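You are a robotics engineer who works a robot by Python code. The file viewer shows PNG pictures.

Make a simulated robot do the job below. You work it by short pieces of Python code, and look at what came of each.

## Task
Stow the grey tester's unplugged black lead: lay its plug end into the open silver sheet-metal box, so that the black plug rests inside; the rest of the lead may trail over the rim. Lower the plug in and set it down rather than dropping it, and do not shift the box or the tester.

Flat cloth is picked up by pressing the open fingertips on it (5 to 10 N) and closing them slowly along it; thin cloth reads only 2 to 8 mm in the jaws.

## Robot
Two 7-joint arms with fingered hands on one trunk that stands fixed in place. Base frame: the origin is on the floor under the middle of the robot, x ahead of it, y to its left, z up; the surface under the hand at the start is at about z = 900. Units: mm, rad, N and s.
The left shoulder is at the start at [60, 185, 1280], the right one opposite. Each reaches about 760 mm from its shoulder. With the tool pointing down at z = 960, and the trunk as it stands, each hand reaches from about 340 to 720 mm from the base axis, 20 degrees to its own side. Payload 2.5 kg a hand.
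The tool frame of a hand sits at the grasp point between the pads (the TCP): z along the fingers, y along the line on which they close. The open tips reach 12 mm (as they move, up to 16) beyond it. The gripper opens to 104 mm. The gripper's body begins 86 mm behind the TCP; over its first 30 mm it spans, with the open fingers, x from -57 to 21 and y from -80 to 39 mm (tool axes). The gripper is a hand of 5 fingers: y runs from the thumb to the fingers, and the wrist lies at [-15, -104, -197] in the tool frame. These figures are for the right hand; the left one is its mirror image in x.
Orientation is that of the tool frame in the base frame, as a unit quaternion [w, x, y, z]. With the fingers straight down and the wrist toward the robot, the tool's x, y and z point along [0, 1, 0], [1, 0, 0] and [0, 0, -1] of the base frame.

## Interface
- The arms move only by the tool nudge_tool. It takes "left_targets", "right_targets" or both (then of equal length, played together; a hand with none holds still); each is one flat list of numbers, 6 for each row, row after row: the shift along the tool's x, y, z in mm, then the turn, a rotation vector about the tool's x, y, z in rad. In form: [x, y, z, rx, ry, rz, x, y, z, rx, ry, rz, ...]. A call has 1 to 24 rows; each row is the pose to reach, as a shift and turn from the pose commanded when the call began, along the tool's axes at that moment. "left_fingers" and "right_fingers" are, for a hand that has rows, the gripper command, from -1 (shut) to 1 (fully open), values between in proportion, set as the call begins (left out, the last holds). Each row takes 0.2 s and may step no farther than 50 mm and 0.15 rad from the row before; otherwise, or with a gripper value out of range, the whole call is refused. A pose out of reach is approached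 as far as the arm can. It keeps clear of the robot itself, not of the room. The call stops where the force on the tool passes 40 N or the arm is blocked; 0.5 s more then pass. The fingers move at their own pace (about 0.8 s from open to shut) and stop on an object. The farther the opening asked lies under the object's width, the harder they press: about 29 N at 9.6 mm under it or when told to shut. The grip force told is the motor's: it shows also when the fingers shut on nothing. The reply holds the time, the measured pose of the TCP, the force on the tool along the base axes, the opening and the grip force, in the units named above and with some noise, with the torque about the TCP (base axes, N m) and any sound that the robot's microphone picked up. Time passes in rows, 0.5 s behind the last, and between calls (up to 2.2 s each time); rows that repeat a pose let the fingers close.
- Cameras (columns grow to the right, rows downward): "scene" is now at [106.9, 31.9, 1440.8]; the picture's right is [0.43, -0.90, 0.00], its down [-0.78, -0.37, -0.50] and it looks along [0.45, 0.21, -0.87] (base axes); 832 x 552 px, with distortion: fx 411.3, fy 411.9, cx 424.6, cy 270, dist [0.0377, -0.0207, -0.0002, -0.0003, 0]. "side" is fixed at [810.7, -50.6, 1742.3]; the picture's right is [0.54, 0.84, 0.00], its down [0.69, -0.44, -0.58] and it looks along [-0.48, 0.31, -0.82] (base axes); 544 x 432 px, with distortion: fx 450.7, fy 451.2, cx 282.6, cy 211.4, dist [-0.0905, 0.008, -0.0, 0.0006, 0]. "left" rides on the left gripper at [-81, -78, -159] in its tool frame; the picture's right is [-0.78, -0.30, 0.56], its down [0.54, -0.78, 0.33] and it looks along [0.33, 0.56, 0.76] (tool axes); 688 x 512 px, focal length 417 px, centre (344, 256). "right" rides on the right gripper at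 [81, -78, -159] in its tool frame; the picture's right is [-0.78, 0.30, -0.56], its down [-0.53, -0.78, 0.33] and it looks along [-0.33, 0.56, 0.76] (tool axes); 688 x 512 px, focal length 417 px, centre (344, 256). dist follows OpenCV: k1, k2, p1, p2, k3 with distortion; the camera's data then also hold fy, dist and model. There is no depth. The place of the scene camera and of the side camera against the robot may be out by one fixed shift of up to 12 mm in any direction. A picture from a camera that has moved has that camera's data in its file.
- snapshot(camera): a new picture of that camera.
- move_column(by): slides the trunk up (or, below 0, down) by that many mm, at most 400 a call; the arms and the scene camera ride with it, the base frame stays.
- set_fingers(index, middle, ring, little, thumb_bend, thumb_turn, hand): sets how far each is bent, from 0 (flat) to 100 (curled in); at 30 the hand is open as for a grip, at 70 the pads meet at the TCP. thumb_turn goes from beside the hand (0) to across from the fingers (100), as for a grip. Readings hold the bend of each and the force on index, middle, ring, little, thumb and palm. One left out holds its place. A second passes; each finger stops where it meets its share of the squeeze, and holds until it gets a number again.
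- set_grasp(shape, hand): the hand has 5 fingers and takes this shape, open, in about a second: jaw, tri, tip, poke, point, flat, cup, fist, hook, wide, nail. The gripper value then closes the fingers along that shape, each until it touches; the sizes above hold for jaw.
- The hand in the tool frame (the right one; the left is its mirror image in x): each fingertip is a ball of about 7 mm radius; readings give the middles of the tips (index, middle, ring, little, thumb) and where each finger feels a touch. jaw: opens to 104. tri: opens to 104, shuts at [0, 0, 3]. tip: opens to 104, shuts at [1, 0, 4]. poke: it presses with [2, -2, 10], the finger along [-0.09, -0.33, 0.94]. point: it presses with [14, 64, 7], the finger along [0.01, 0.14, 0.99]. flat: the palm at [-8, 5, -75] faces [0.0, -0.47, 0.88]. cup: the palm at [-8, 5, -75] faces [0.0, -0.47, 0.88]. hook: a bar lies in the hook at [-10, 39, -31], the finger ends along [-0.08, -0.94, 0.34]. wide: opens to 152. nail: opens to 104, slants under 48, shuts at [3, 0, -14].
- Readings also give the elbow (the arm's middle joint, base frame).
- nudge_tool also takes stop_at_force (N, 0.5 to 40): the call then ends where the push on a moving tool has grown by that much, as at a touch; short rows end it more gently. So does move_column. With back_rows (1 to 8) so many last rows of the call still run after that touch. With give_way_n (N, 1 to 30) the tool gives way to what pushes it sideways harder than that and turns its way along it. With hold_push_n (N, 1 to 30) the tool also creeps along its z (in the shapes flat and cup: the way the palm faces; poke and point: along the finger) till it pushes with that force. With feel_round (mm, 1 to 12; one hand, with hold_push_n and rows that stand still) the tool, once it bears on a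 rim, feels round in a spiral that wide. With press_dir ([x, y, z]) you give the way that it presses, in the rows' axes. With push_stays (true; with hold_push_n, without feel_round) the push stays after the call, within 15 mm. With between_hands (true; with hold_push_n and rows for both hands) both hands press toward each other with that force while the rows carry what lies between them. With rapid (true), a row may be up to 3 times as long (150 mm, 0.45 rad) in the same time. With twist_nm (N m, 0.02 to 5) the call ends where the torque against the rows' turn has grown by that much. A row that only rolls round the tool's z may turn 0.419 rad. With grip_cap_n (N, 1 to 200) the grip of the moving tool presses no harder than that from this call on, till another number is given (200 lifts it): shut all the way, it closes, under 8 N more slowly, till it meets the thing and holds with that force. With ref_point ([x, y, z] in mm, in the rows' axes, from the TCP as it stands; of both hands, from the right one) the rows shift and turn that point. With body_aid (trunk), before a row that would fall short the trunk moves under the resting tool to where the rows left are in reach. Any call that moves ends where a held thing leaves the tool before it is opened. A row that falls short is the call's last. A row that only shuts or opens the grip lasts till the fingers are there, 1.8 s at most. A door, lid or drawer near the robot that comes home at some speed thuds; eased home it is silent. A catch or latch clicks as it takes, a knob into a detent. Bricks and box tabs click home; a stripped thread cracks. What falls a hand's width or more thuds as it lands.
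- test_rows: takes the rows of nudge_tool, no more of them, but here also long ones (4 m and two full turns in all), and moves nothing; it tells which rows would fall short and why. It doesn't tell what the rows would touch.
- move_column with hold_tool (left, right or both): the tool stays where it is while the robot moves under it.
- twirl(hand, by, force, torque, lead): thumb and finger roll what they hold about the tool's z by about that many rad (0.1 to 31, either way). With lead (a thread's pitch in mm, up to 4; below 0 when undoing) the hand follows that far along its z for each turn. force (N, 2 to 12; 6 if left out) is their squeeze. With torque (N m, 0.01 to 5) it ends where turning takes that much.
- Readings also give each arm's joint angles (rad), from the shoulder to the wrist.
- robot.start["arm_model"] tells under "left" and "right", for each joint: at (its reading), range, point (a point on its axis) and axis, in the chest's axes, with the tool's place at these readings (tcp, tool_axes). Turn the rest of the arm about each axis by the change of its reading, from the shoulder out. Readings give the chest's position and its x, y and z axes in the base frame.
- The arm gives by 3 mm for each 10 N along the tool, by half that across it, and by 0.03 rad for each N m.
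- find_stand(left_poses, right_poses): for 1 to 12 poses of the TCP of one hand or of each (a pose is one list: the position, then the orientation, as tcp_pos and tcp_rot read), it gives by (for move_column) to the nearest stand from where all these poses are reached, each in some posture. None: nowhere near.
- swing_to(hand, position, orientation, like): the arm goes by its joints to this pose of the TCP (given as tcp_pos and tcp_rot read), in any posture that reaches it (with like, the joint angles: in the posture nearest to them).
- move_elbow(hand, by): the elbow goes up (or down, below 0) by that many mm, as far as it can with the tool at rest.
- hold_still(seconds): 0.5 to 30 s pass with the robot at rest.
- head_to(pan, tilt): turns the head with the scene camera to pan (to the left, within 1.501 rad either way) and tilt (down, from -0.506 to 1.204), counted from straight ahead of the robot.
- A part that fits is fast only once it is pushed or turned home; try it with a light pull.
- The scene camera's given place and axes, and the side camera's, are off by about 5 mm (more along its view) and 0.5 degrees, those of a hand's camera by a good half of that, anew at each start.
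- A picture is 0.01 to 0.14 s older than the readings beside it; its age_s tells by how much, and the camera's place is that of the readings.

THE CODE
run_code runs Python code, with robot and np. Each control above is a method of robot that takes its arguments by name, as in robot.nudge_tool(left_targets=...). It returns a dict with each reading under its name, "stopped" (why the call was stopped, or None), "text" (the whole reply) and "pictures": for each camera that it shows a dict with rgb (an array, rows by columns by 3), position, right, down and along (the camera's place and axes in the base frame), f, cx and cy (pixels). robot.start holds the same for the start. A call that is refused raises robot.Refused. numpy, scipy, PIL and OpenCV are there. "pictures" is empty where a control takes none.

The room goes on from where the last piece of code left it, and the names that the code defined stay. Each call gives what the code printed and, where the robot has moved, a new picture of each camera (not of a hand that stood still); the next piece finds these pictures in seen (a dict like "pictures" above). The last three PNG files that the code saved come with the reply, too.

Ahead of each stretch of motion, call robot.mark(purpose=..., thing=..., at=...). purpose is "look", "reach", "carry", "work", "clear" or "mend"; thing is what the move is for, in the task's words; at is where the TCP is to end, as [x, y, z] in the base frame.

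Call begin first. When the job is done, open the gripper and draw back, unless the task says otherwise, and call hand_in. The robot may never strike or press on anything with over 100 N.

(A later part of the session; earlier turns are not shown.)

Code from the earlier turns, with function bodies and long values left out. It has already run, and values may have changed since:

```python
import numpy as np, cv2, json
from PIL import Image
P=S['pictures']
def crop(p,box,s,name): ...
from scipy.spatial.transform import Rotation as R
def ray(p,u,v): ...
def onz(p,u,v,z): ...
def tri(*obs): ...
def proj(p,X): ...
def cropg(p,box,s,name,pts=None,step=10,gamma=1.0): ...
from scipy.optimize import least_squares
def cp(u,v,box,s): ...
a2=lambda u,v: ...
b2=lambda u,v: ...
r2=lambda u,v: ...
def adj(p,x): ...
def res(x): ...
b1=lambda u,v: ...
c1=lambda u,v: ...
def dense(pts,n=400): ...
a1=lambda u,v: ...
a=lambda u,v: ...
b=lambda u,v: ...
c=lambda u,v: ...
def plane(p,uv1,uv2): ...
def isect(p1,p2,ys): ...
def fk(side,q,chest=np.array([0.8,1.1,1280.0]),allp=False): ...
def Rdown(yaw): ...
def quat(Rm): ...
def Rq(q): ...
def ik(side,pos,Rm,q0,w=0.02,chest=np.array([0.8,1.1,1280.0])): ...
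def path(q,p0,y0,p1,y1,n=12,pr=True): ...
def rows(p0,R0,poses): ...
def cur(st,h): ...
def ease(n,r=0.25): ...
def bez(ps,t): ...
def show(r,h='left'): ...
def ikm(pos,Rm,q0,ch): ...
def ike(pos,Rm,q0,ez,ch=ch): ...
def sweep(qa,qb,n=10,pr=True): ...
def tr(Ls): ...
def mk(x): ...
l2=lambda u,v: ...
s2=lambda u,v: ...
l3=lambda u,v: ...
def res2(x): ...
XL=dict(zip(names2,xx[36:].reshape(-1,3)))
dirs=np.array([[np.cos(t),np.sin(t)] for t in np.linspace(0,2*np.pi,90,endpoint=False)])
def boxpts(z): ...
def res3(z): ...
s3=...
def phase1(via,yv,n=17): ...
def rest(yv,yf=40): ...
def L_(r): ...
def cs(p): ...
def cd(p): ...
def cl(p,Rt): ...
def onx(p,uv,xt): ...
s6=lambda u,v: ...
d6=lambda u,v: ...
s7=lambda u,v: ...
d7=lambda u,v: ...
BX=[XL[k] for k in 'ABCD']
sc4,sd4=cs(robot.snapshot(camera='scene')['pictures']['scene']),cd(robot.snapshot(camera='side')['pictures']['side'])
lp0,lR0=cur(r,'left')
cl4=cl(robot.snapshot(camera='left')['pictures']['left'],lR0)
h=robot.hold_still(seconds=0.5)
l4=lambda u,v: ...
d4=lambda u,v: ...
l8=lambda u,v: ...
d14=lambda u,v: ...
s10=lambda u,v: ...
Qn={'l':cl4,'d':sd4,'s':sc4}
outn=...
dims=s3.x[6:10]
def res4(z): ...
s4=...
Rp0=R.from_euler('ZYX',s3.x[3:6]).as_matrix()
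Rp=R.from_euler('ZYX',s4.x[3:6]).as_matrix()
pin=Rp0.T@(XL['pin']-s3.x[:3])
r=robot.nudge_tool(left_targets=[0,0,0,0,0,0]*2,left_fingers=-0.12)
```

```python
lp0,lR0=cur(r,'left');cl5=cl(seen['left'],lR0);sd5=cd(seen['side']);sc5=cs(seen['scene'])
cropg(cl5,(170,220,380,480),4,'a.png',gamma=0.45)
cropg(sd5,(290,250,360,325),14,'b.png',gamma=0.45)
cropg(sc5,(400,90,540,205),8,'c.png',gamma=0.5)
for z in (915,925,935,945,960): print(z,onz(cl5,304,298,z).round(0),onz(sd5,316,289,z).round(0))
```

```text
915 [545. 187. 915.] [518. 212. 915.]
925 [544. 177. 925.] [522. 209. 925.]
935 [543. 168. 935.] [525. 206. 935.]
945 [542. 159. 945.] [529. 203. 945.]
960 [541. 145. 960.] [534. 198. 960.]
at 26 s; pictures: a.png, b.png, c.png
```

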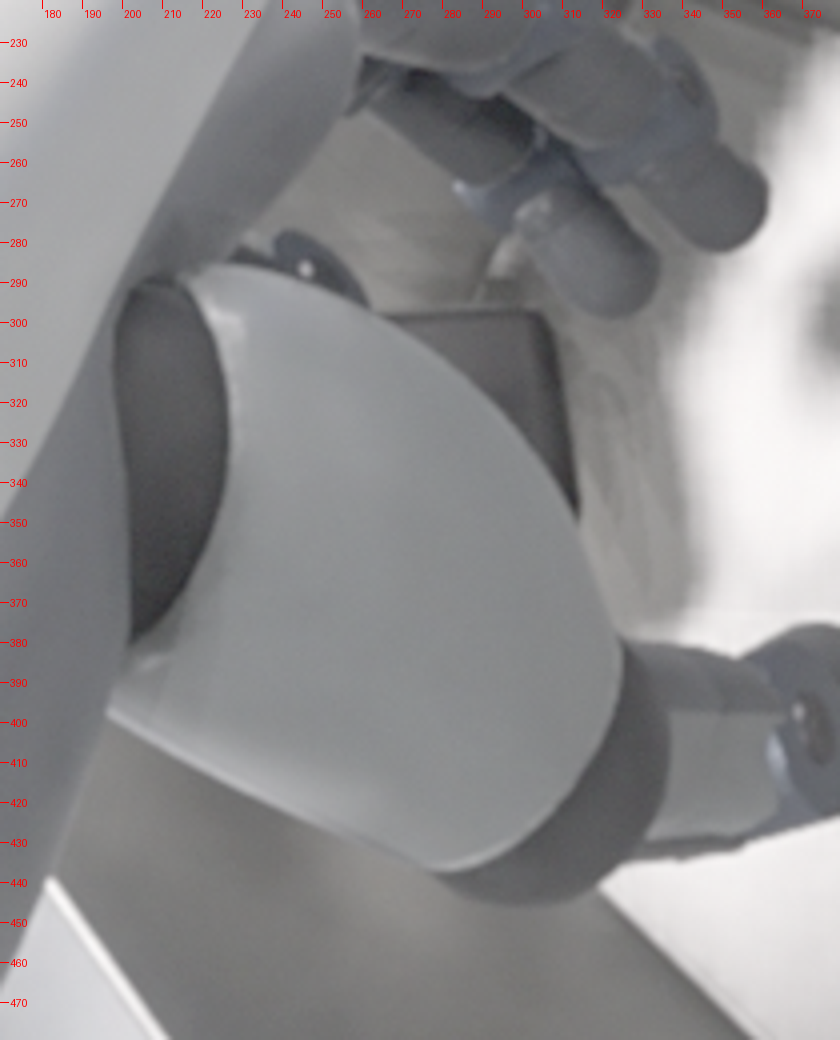

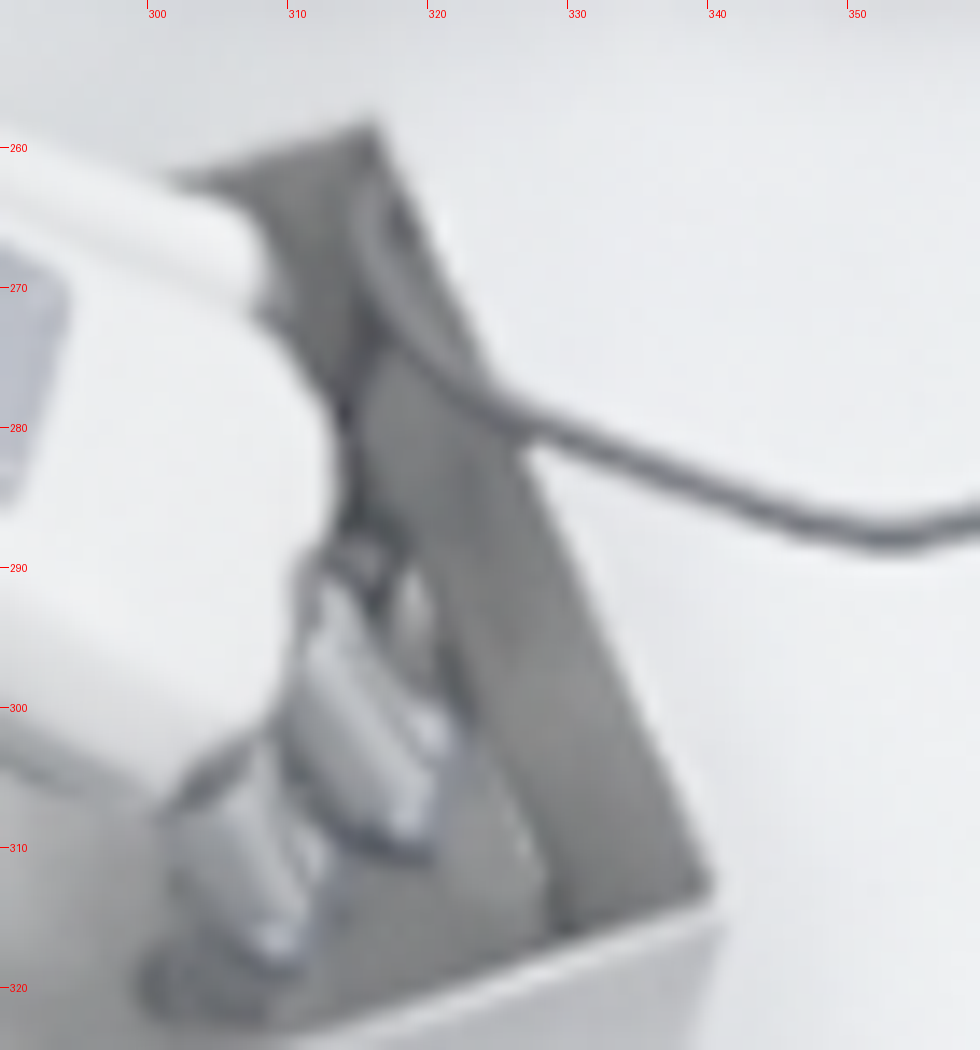

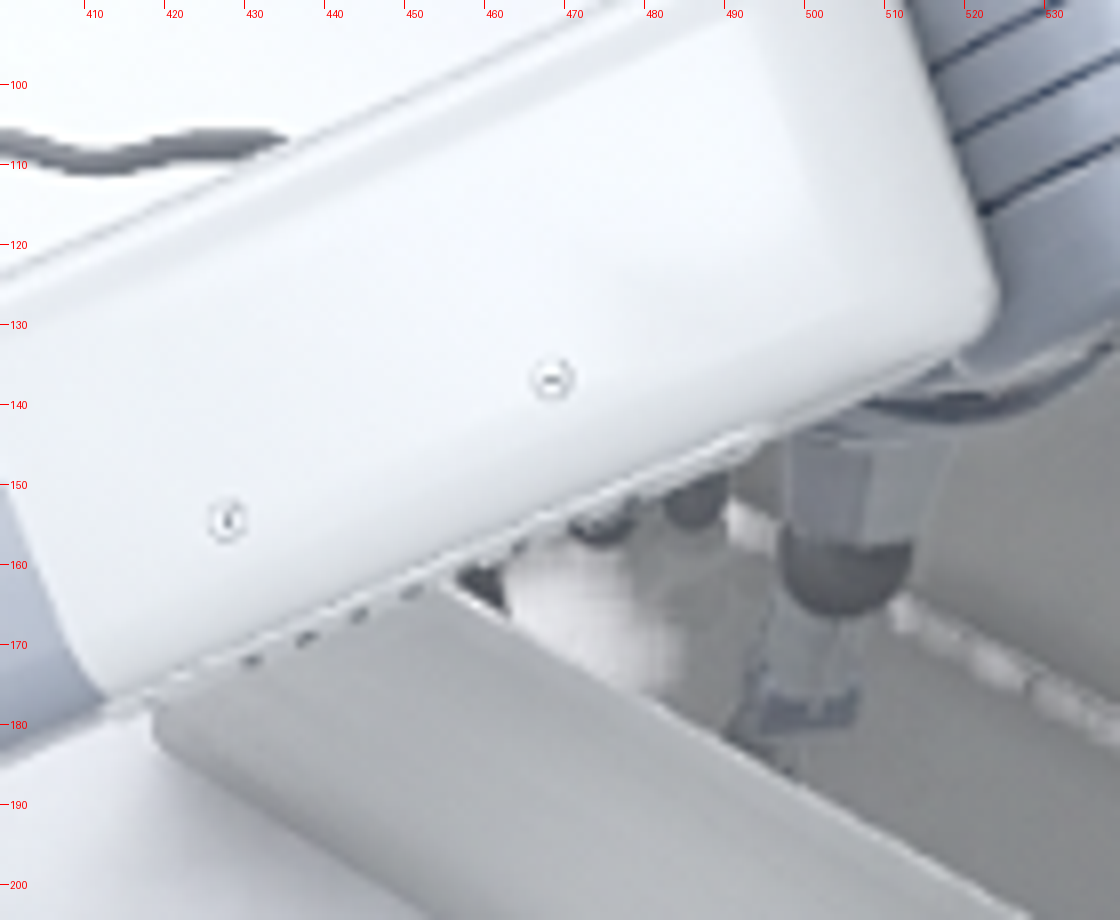

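```python
end=np.array([465,170,1125.]);ye=20
robot.mark(purpose='clear',thing='black plug',at=end.tolist())
lp0,lR0=cur(r,'left')
n=10;ts=ease(n,.35)
def pth(t):
    return bez([lp0,[529,120,985],[529,120,1060],[520,135,1115],end],t)
Ls=[]
for t in ts:
    p=pth(t);u=np.clip((p[2]-1010)/(end[2]-1010),0,1)
    Ls.append((p,Rdown(42+(ye-42)*u)))
print([p.round(0).tolist() for p,_ in Ls])
t=tr(Ls);print(t)
if 'every row' in t:
    r=robot.nudge_tool(left_targets=rows(lp0,lR0,Ls));L_(r)
    lp0,lR0=cur(r,'left')
    cl6=cl(robot.snapshot(camera='left')['pictures']['left'],lR0);sd6=cd(robot.snapshot(camera='side')['pictures']['side'])
    cropg(sd6,(270,240,400,335),8,'a.png',gamma=0.5,pts=proj(sd6,BX))
    u,v=proj(cl6,[525,185,925])[0].astype(int)
    cropg(cl6,(int(u-100),int(v-100),int(u+100),int(v+100)),5,'b.png',gamma=0.5,pts=proj(cl6,BX))
```

```text
[[533.0, 135.0, 941.0], [532.0, 131.0, 955.0], [531.0, 127.0, 979.0], [528.0, 125.0, 1016.0], [523.0, 128.0, 1051.0], [514.0, 135.0, 1083.0], [499.0, 147.0, 1108.0], [482.0, 159.0, 1120.0], [470.0, 167.0, 1124.0], [465.0, 170.0, 1125.0]]
every row is in reach
time_s: 28.5
left_tcp_pos: [464.5, 169.3, 1123.8]
left_tcp_rot: [0.003, 0.574, 0.819, 0.003]
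left_force: [0.1, 0.1, -0.7]
left_torque: [0.01, 0.02, 0.01]
left_opening: 44.7
left_grip_force: 0.0
left_shape: tri
left_bend: [52.0, 52.0, 95.0, 96.0, 53.0, 100.0]
left_finger forces: [0.0, 0.0, 0.0, 0.0, 0.0, 0.1]
left_fingertips: [[-9.0, 30.4, 3.4], [9.0, 30.7, 3.2], [25.4, -7.6, -56.4], [35.4, -8.1, -62.0], [-0.4, -31.4, 3.3]]
left_joint angles: [1.309, 0.73, -0.902, 2.028, 0.878, -1.99, 1.248]
left_elbow: [266.6, 352.2, 1191.0]
left joints allow a turn about the tool's z of: [2.793, -2.094]
trunk travel left (down, up): [-626.0, 314.0]
chest position: [-0.7, -0.7, 1232.1]
at 28 s; pictures: scene, left, side, a.png, b.png
```

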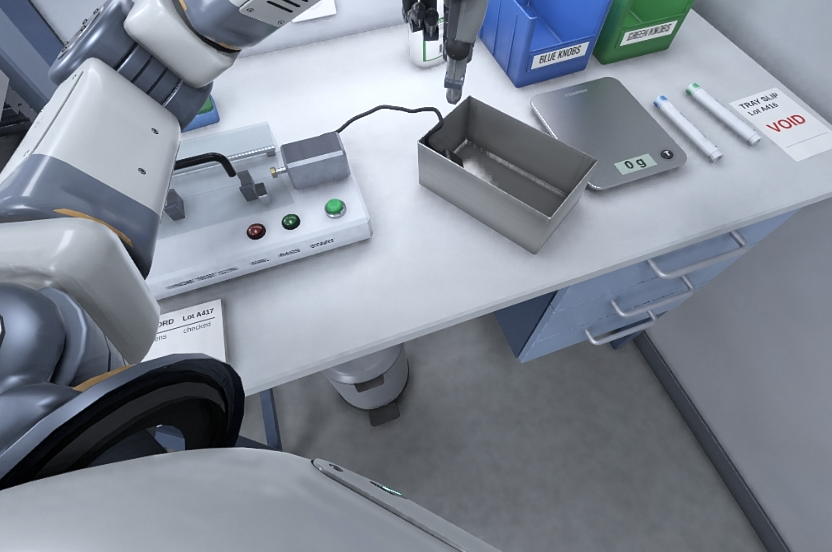

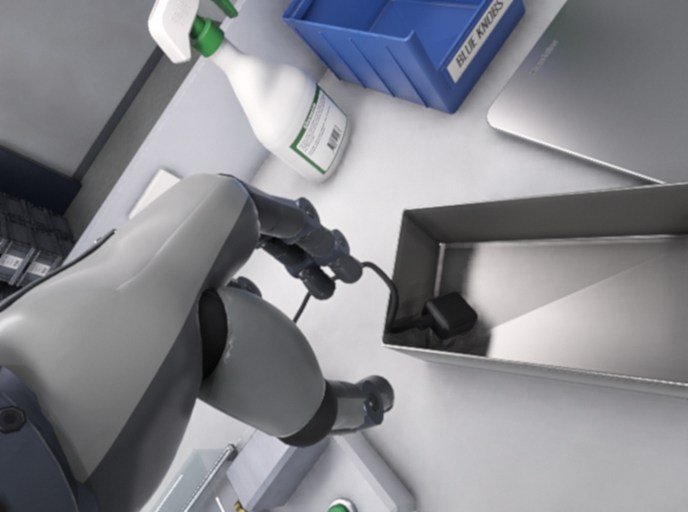

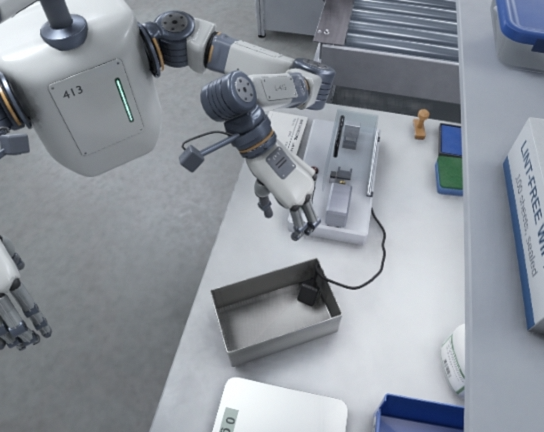

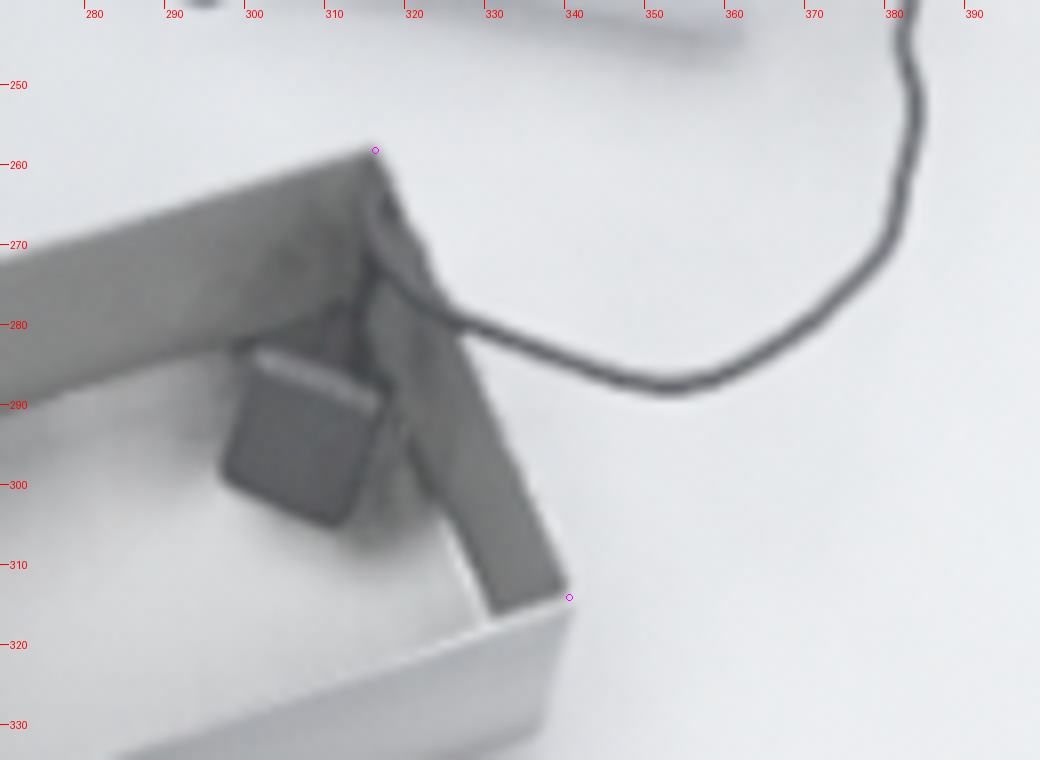

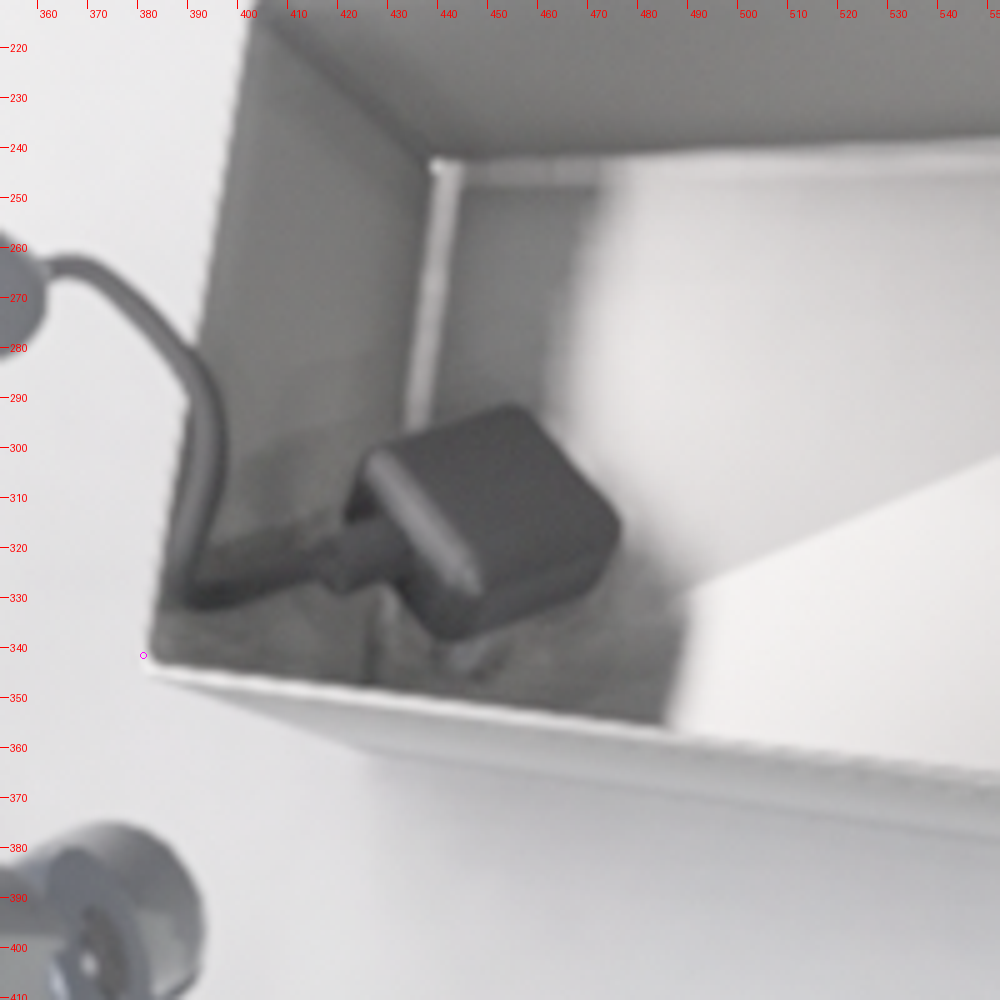

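```python
sc6=cs(seen['scene'])
lb=lambda u,v:cp(u,v,(int(u0-100),int(v0-100)),5)
u0,v0=proj(cl6,[525,185,925])[0].astype(int)
d8=lambda u,v:cp(u,v,(270,240),8)
Qn={'l':cl6,'d':sd6}
outn={'l':[lb(*p) for p in [(345,510),(368,452),(440,425),(510,402),(530,410),(575,465),(622,520),(618,545),(592,592),(520,620),(450,643),(425,630),(390,585)]],
'd':[d8(*p) for p in [(220,470),(235,410),(255,348),(330,362),(390,395),(370,465),(345,525),(325,530),(270,508),(228,485)]]}
def res5(z):
    B=boxpts(np.r_[z[:6],dims]);r_=[]
    for k,ps in outn.items():
        hh=((proj(Qn[k],B))@dirs.T).max(0)
        r_+=list(((np.array(ps)@dirs.T)-hh).max(1))
    return np.array(r_)
best=None
for pit in (0.3,0.6):
  for rol in (-.2,.2):
    s5=least_squares(res5,np.r_[525,185,930,np.radians(-55),pit,rol],loss='soft_l1',x_scale=[1,1,1,.03,.03,.03],diff_step=1e-4)
    Rp=R.from_euler('ZYX',s5.x[3:6]).as_matrix()
    print(round(s5.cost,1),s5.x[:3].round(1),np.degrees(s5.x[3:6]).round(0),'body z',boxpts(np.r_[s5.x,dims])[:,2].min().round(1),boxpts(np.r_[s5.x,dims])[:,2].max().round(1),[ (s5.x[:3]+Rp@(pin*[1,s_,1])).round(1) for s_ in(1,-1)])
    if best is None or s5.cost<best.cost: best=s5
Rp=R.from_euler('ZYX',best.x[3:6]).as_matrix();pins=[best.x[:3]+Rp@(pin*[1,s_,1]) for s_ in(1,-1)]
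cropg(cl6,(400,275,500,365),10,'a.png',gamma=0.45,pts=proj(cl6,pins))
cropg(sc6,(405,95,495,190),10,'b.png',gamma=0.5,pts=proj(sc6,pins))
d=np.abs(sd6['rgb'].astype(int)-P['side']['rgb'].astype(int)).max(2)
Image.fromarray(np.clip(d*3,0,255).astype(np.uint8)).resize((1088,864)).save('c.png')
```

```text
2.7 [522.1 188.9 928.7] [-62.  41. -12.] body z 907.9 949.5 [array([500.2, 197.9, 908.3]), array([514.4, 208.3, 905.5])]
2.8 [522.1 188.6 929.1] [-63.  38. -18.] body z 907.6 950.5 [array([498.8, 195. , 909.2]), array([512.4, 205.8, 904.8])]
2.8 [522.  188.7 929. ] [-61.  42. -12.] body z 908.1 949.9 [array([499.8, 197.5, 908.9]), array([513.7, 208.3, 906.1])]
3.1 [522.  188.7 929.1] [-58.  43.  -9.] body z 908.5 949.7 [array([500., 198., 909.]), array([513.8, 209.1, 907. ])]
at 28 s; pictures: a.png, b.png, c.png
```

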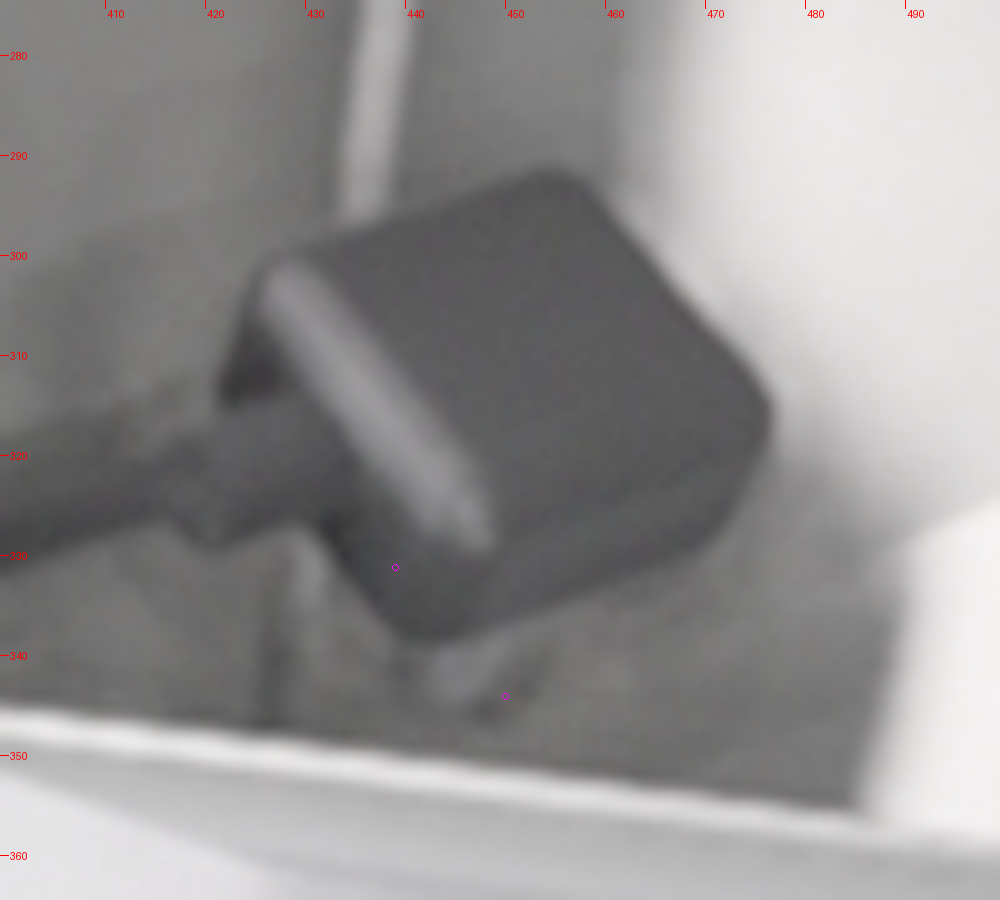

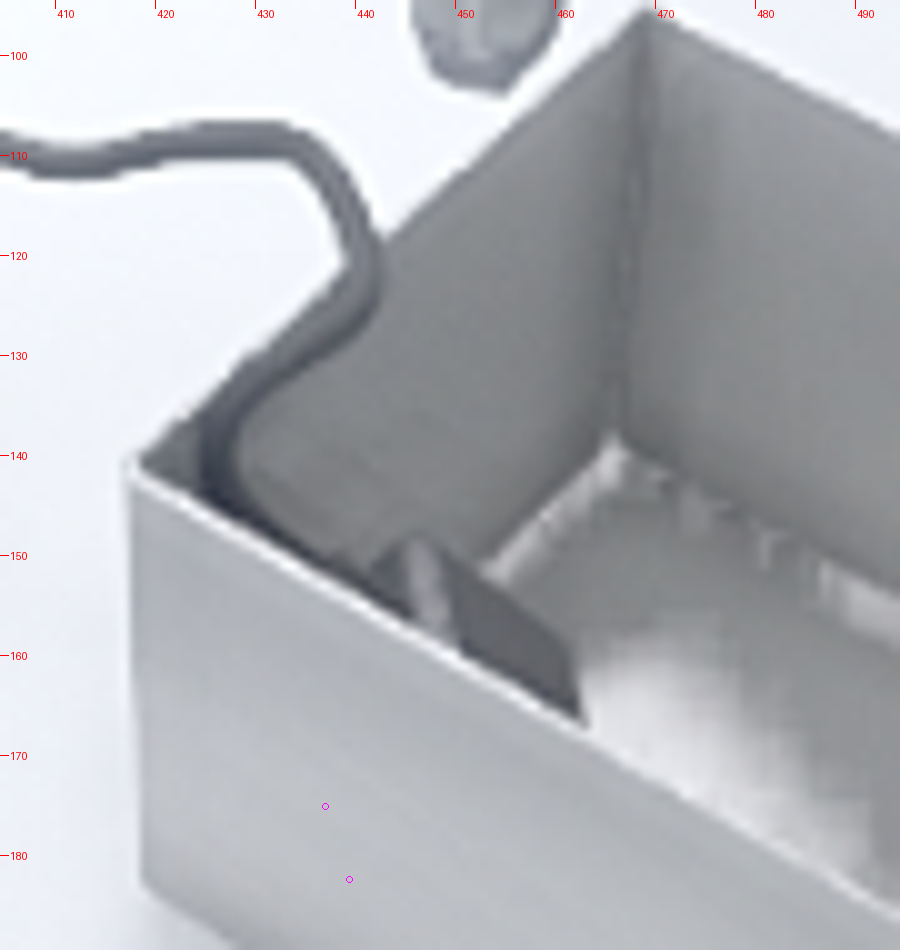

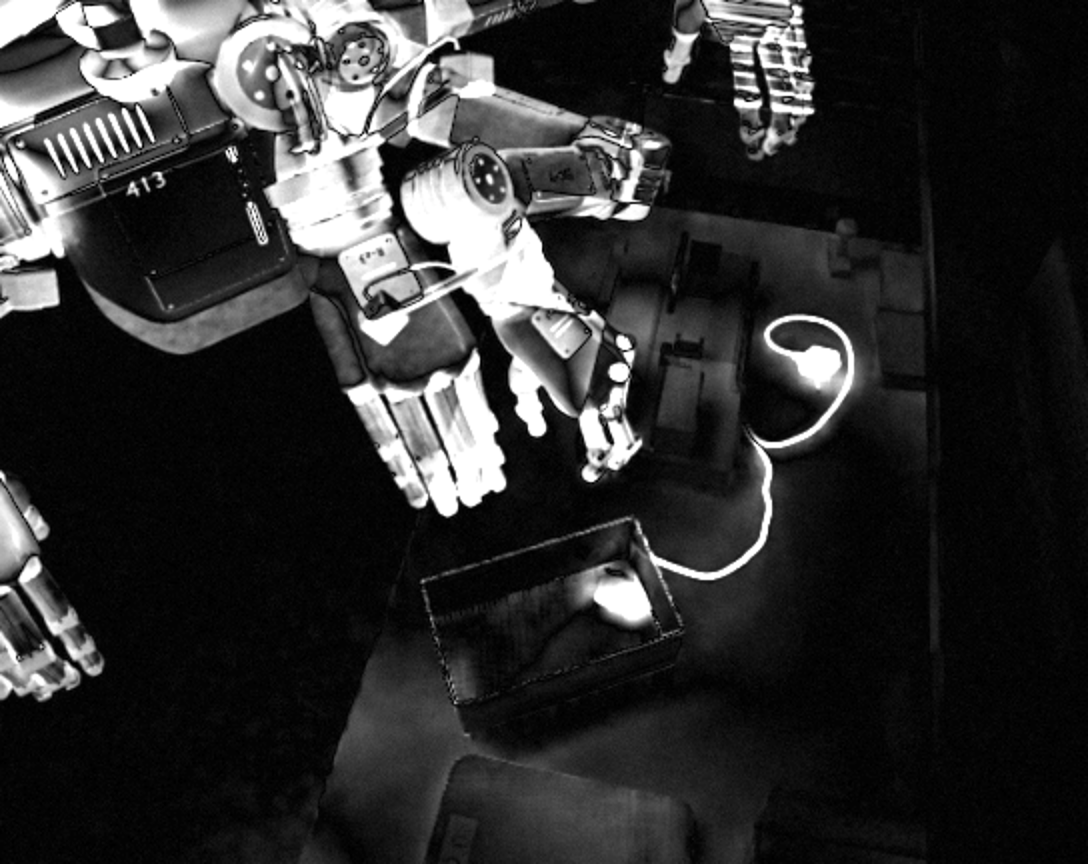

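```python
lp0,lR0=cur(r,'left');end=np.array([430,215,1150.])
Ls=[(lp0+(end-lp0)*t,Rdown(20-12*t)) for t in ease(4,.4)]
t=tr(Ls);print(t)
if 'every row' in t:
    robot.mark(purpose='clear',thing='black plug',at=end.tolist())
    r=robot.nudge_tool(left_targets=rows(lp0,lR0,Ls),left_fingers=1);L_(r)
h=robot.hold_still(seconds=2)
sd7=cd(robot.snapshot(camera='side')['pictures']['side'])
lp0,lR0=cur(h,'left');cl7=cl(robot.snapshot(camera='left')['pictures']['left'],lR0)
def shift(a,b,box):
    g=lambda im:cv2.GaussianBlur(cv2.cvtColor(im,cv2.COLOR_RGB2GRAY).astype(np.float32),(0,0),.8)[box[1]:box[3],box[0]:box[2]]
    W=np.eye(2,3,dtype=np.float32);_,W=cv2.findTransformECC(g(a),g(b),W,cv2.MOTION_TRANSLATION,(3,100,1e-6),None,1);return W[:,2].round(2)
for nme,bx in [('box C',(202,282,224,302)),('box D',(219,344,242,370)),('box A',(331,305,350,338)),('tester',(296,162,322,215)),('sponge',(430,150,456,198))]:
    print(nme,shift(P['side']['rgb'],sd7['rgb'],bx))
print('plug since last',shift(sd6['rgb'],sd7['rgb'],(292,278,322,310)))
u0,v0=proj(cl7,best.x[:3])[0].astype(int)
cropg(cl7,(int(u0-60),int(v0-60),int(u0+60),int(v0+60)),8,'a.png',gamma=0.45,pts=proj(cl7,pins))
```

```text
every row is in reach
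time_s: 29.7
left_tcp_pos: [429.8, 212.9, 1150.9]
left_tcp_rot: [-0.003, 0.656, 0.755, -0.001]
left_force: [-0.4, 0.1, 0.6]
left_torque: [0.01, 0.01, -0.01]
left_opening: 103.2
left_grip_force: 0.0
left_shape: tri
left_bend: [31.0, 30.0, 95.0, 96.0, 30.0, 97.0]
left_finger forces: [0.0, 0.1, 0.0, 0.0, 0.0, 0.0]
left_fingertips: [[-8.4, 57.3, 4.1], [9.3, 58.9, 4.5], [25.4, -7.6, -56.4], [35.4, -8.1, -62.0], [0.3, -58.9, 2.2]]
left_joint angles: [1.374, 1.021, -0.857, 2.135, 1.159, -1.817, 1.031]
left_elbow: [214.2, 405.3, 1216.7]
left joints allow a turn about the tool's z of: [2.967, -2.443]
trunk travel left (down, up): [-626.0, 314.0]
chest position: [-0.6, 0.9, 1233.7]
box C [ 0.48 -0.3 ]
box D [ 0.69 -0.24]
box A [-0.07 -0.56]
tester [-1.18  0.02]
sponge [0.1  0.02]
plug since last [-0.06 -0.02]
at 32 s; pictures: scene, left, side, a.png
```

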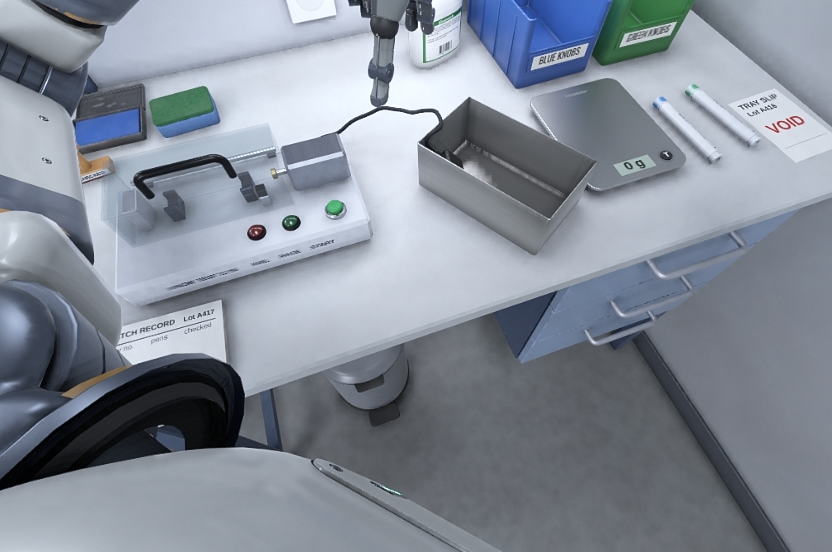

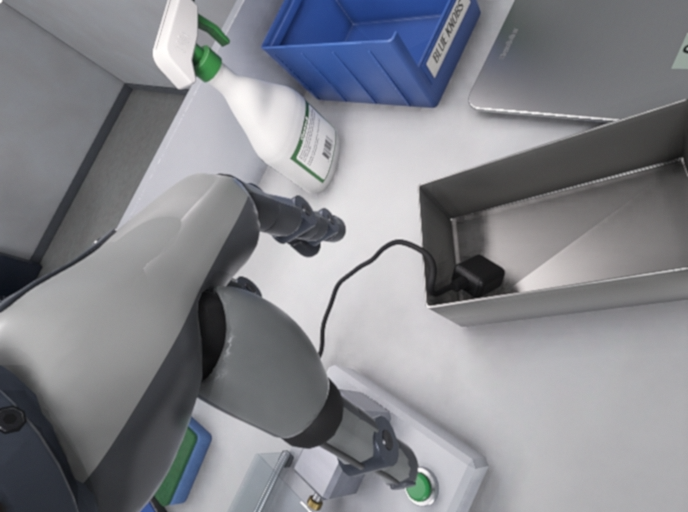

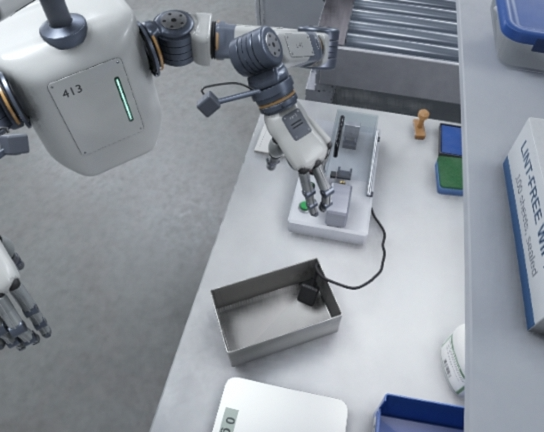

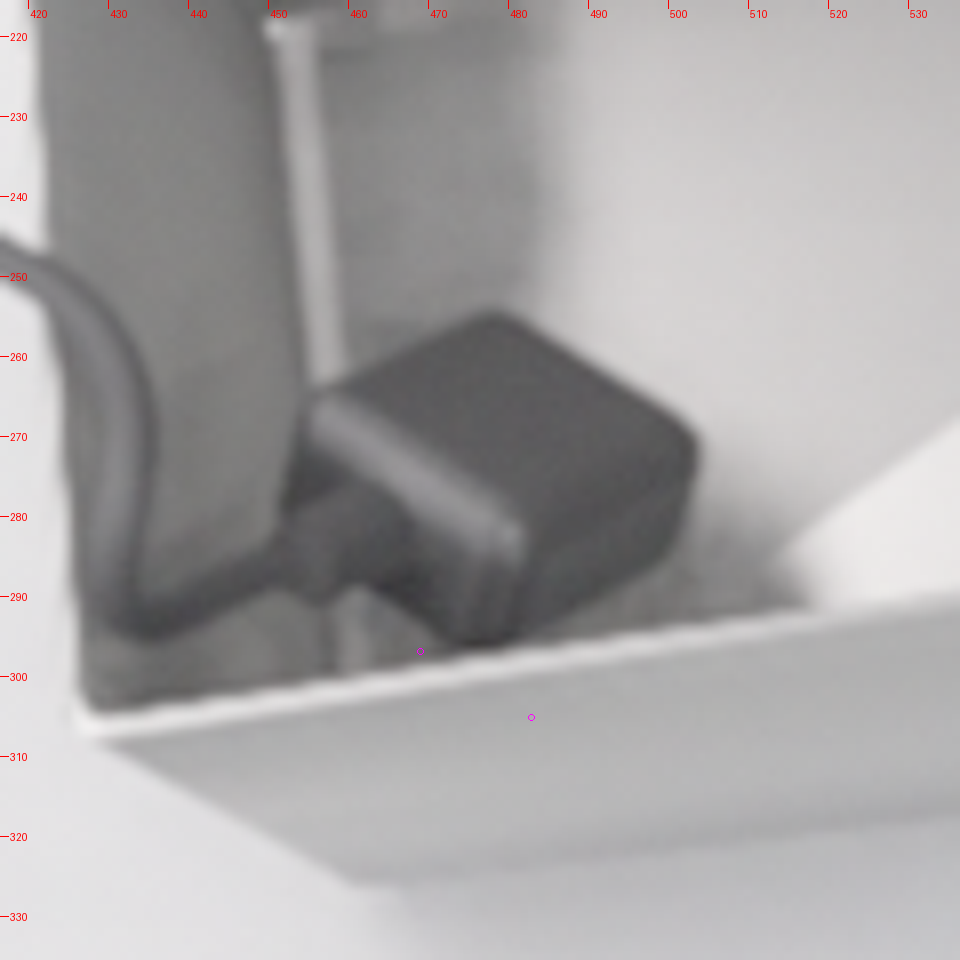

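```python
for nme,bx in [('tester hinge',(360,125,380,200)),('tester blocks',(340,115,365,185))]:
    print(nme,shift(P['side']['rgb'],sd7['rgb'],bx))
print('buttons (previous picture)',shift(P['side']['rgb'],sd4['rgb'],(296,162,322,215)))
```

```text
tester hinge [-0.    0.23]
tester blocks [-0.44  0.16]
buttons (previous picture) [-0.24  0.14]
at 32 s; pictures: none, as the robot has not moved
```

Request:
hand_in()

```text
Handed in.
```

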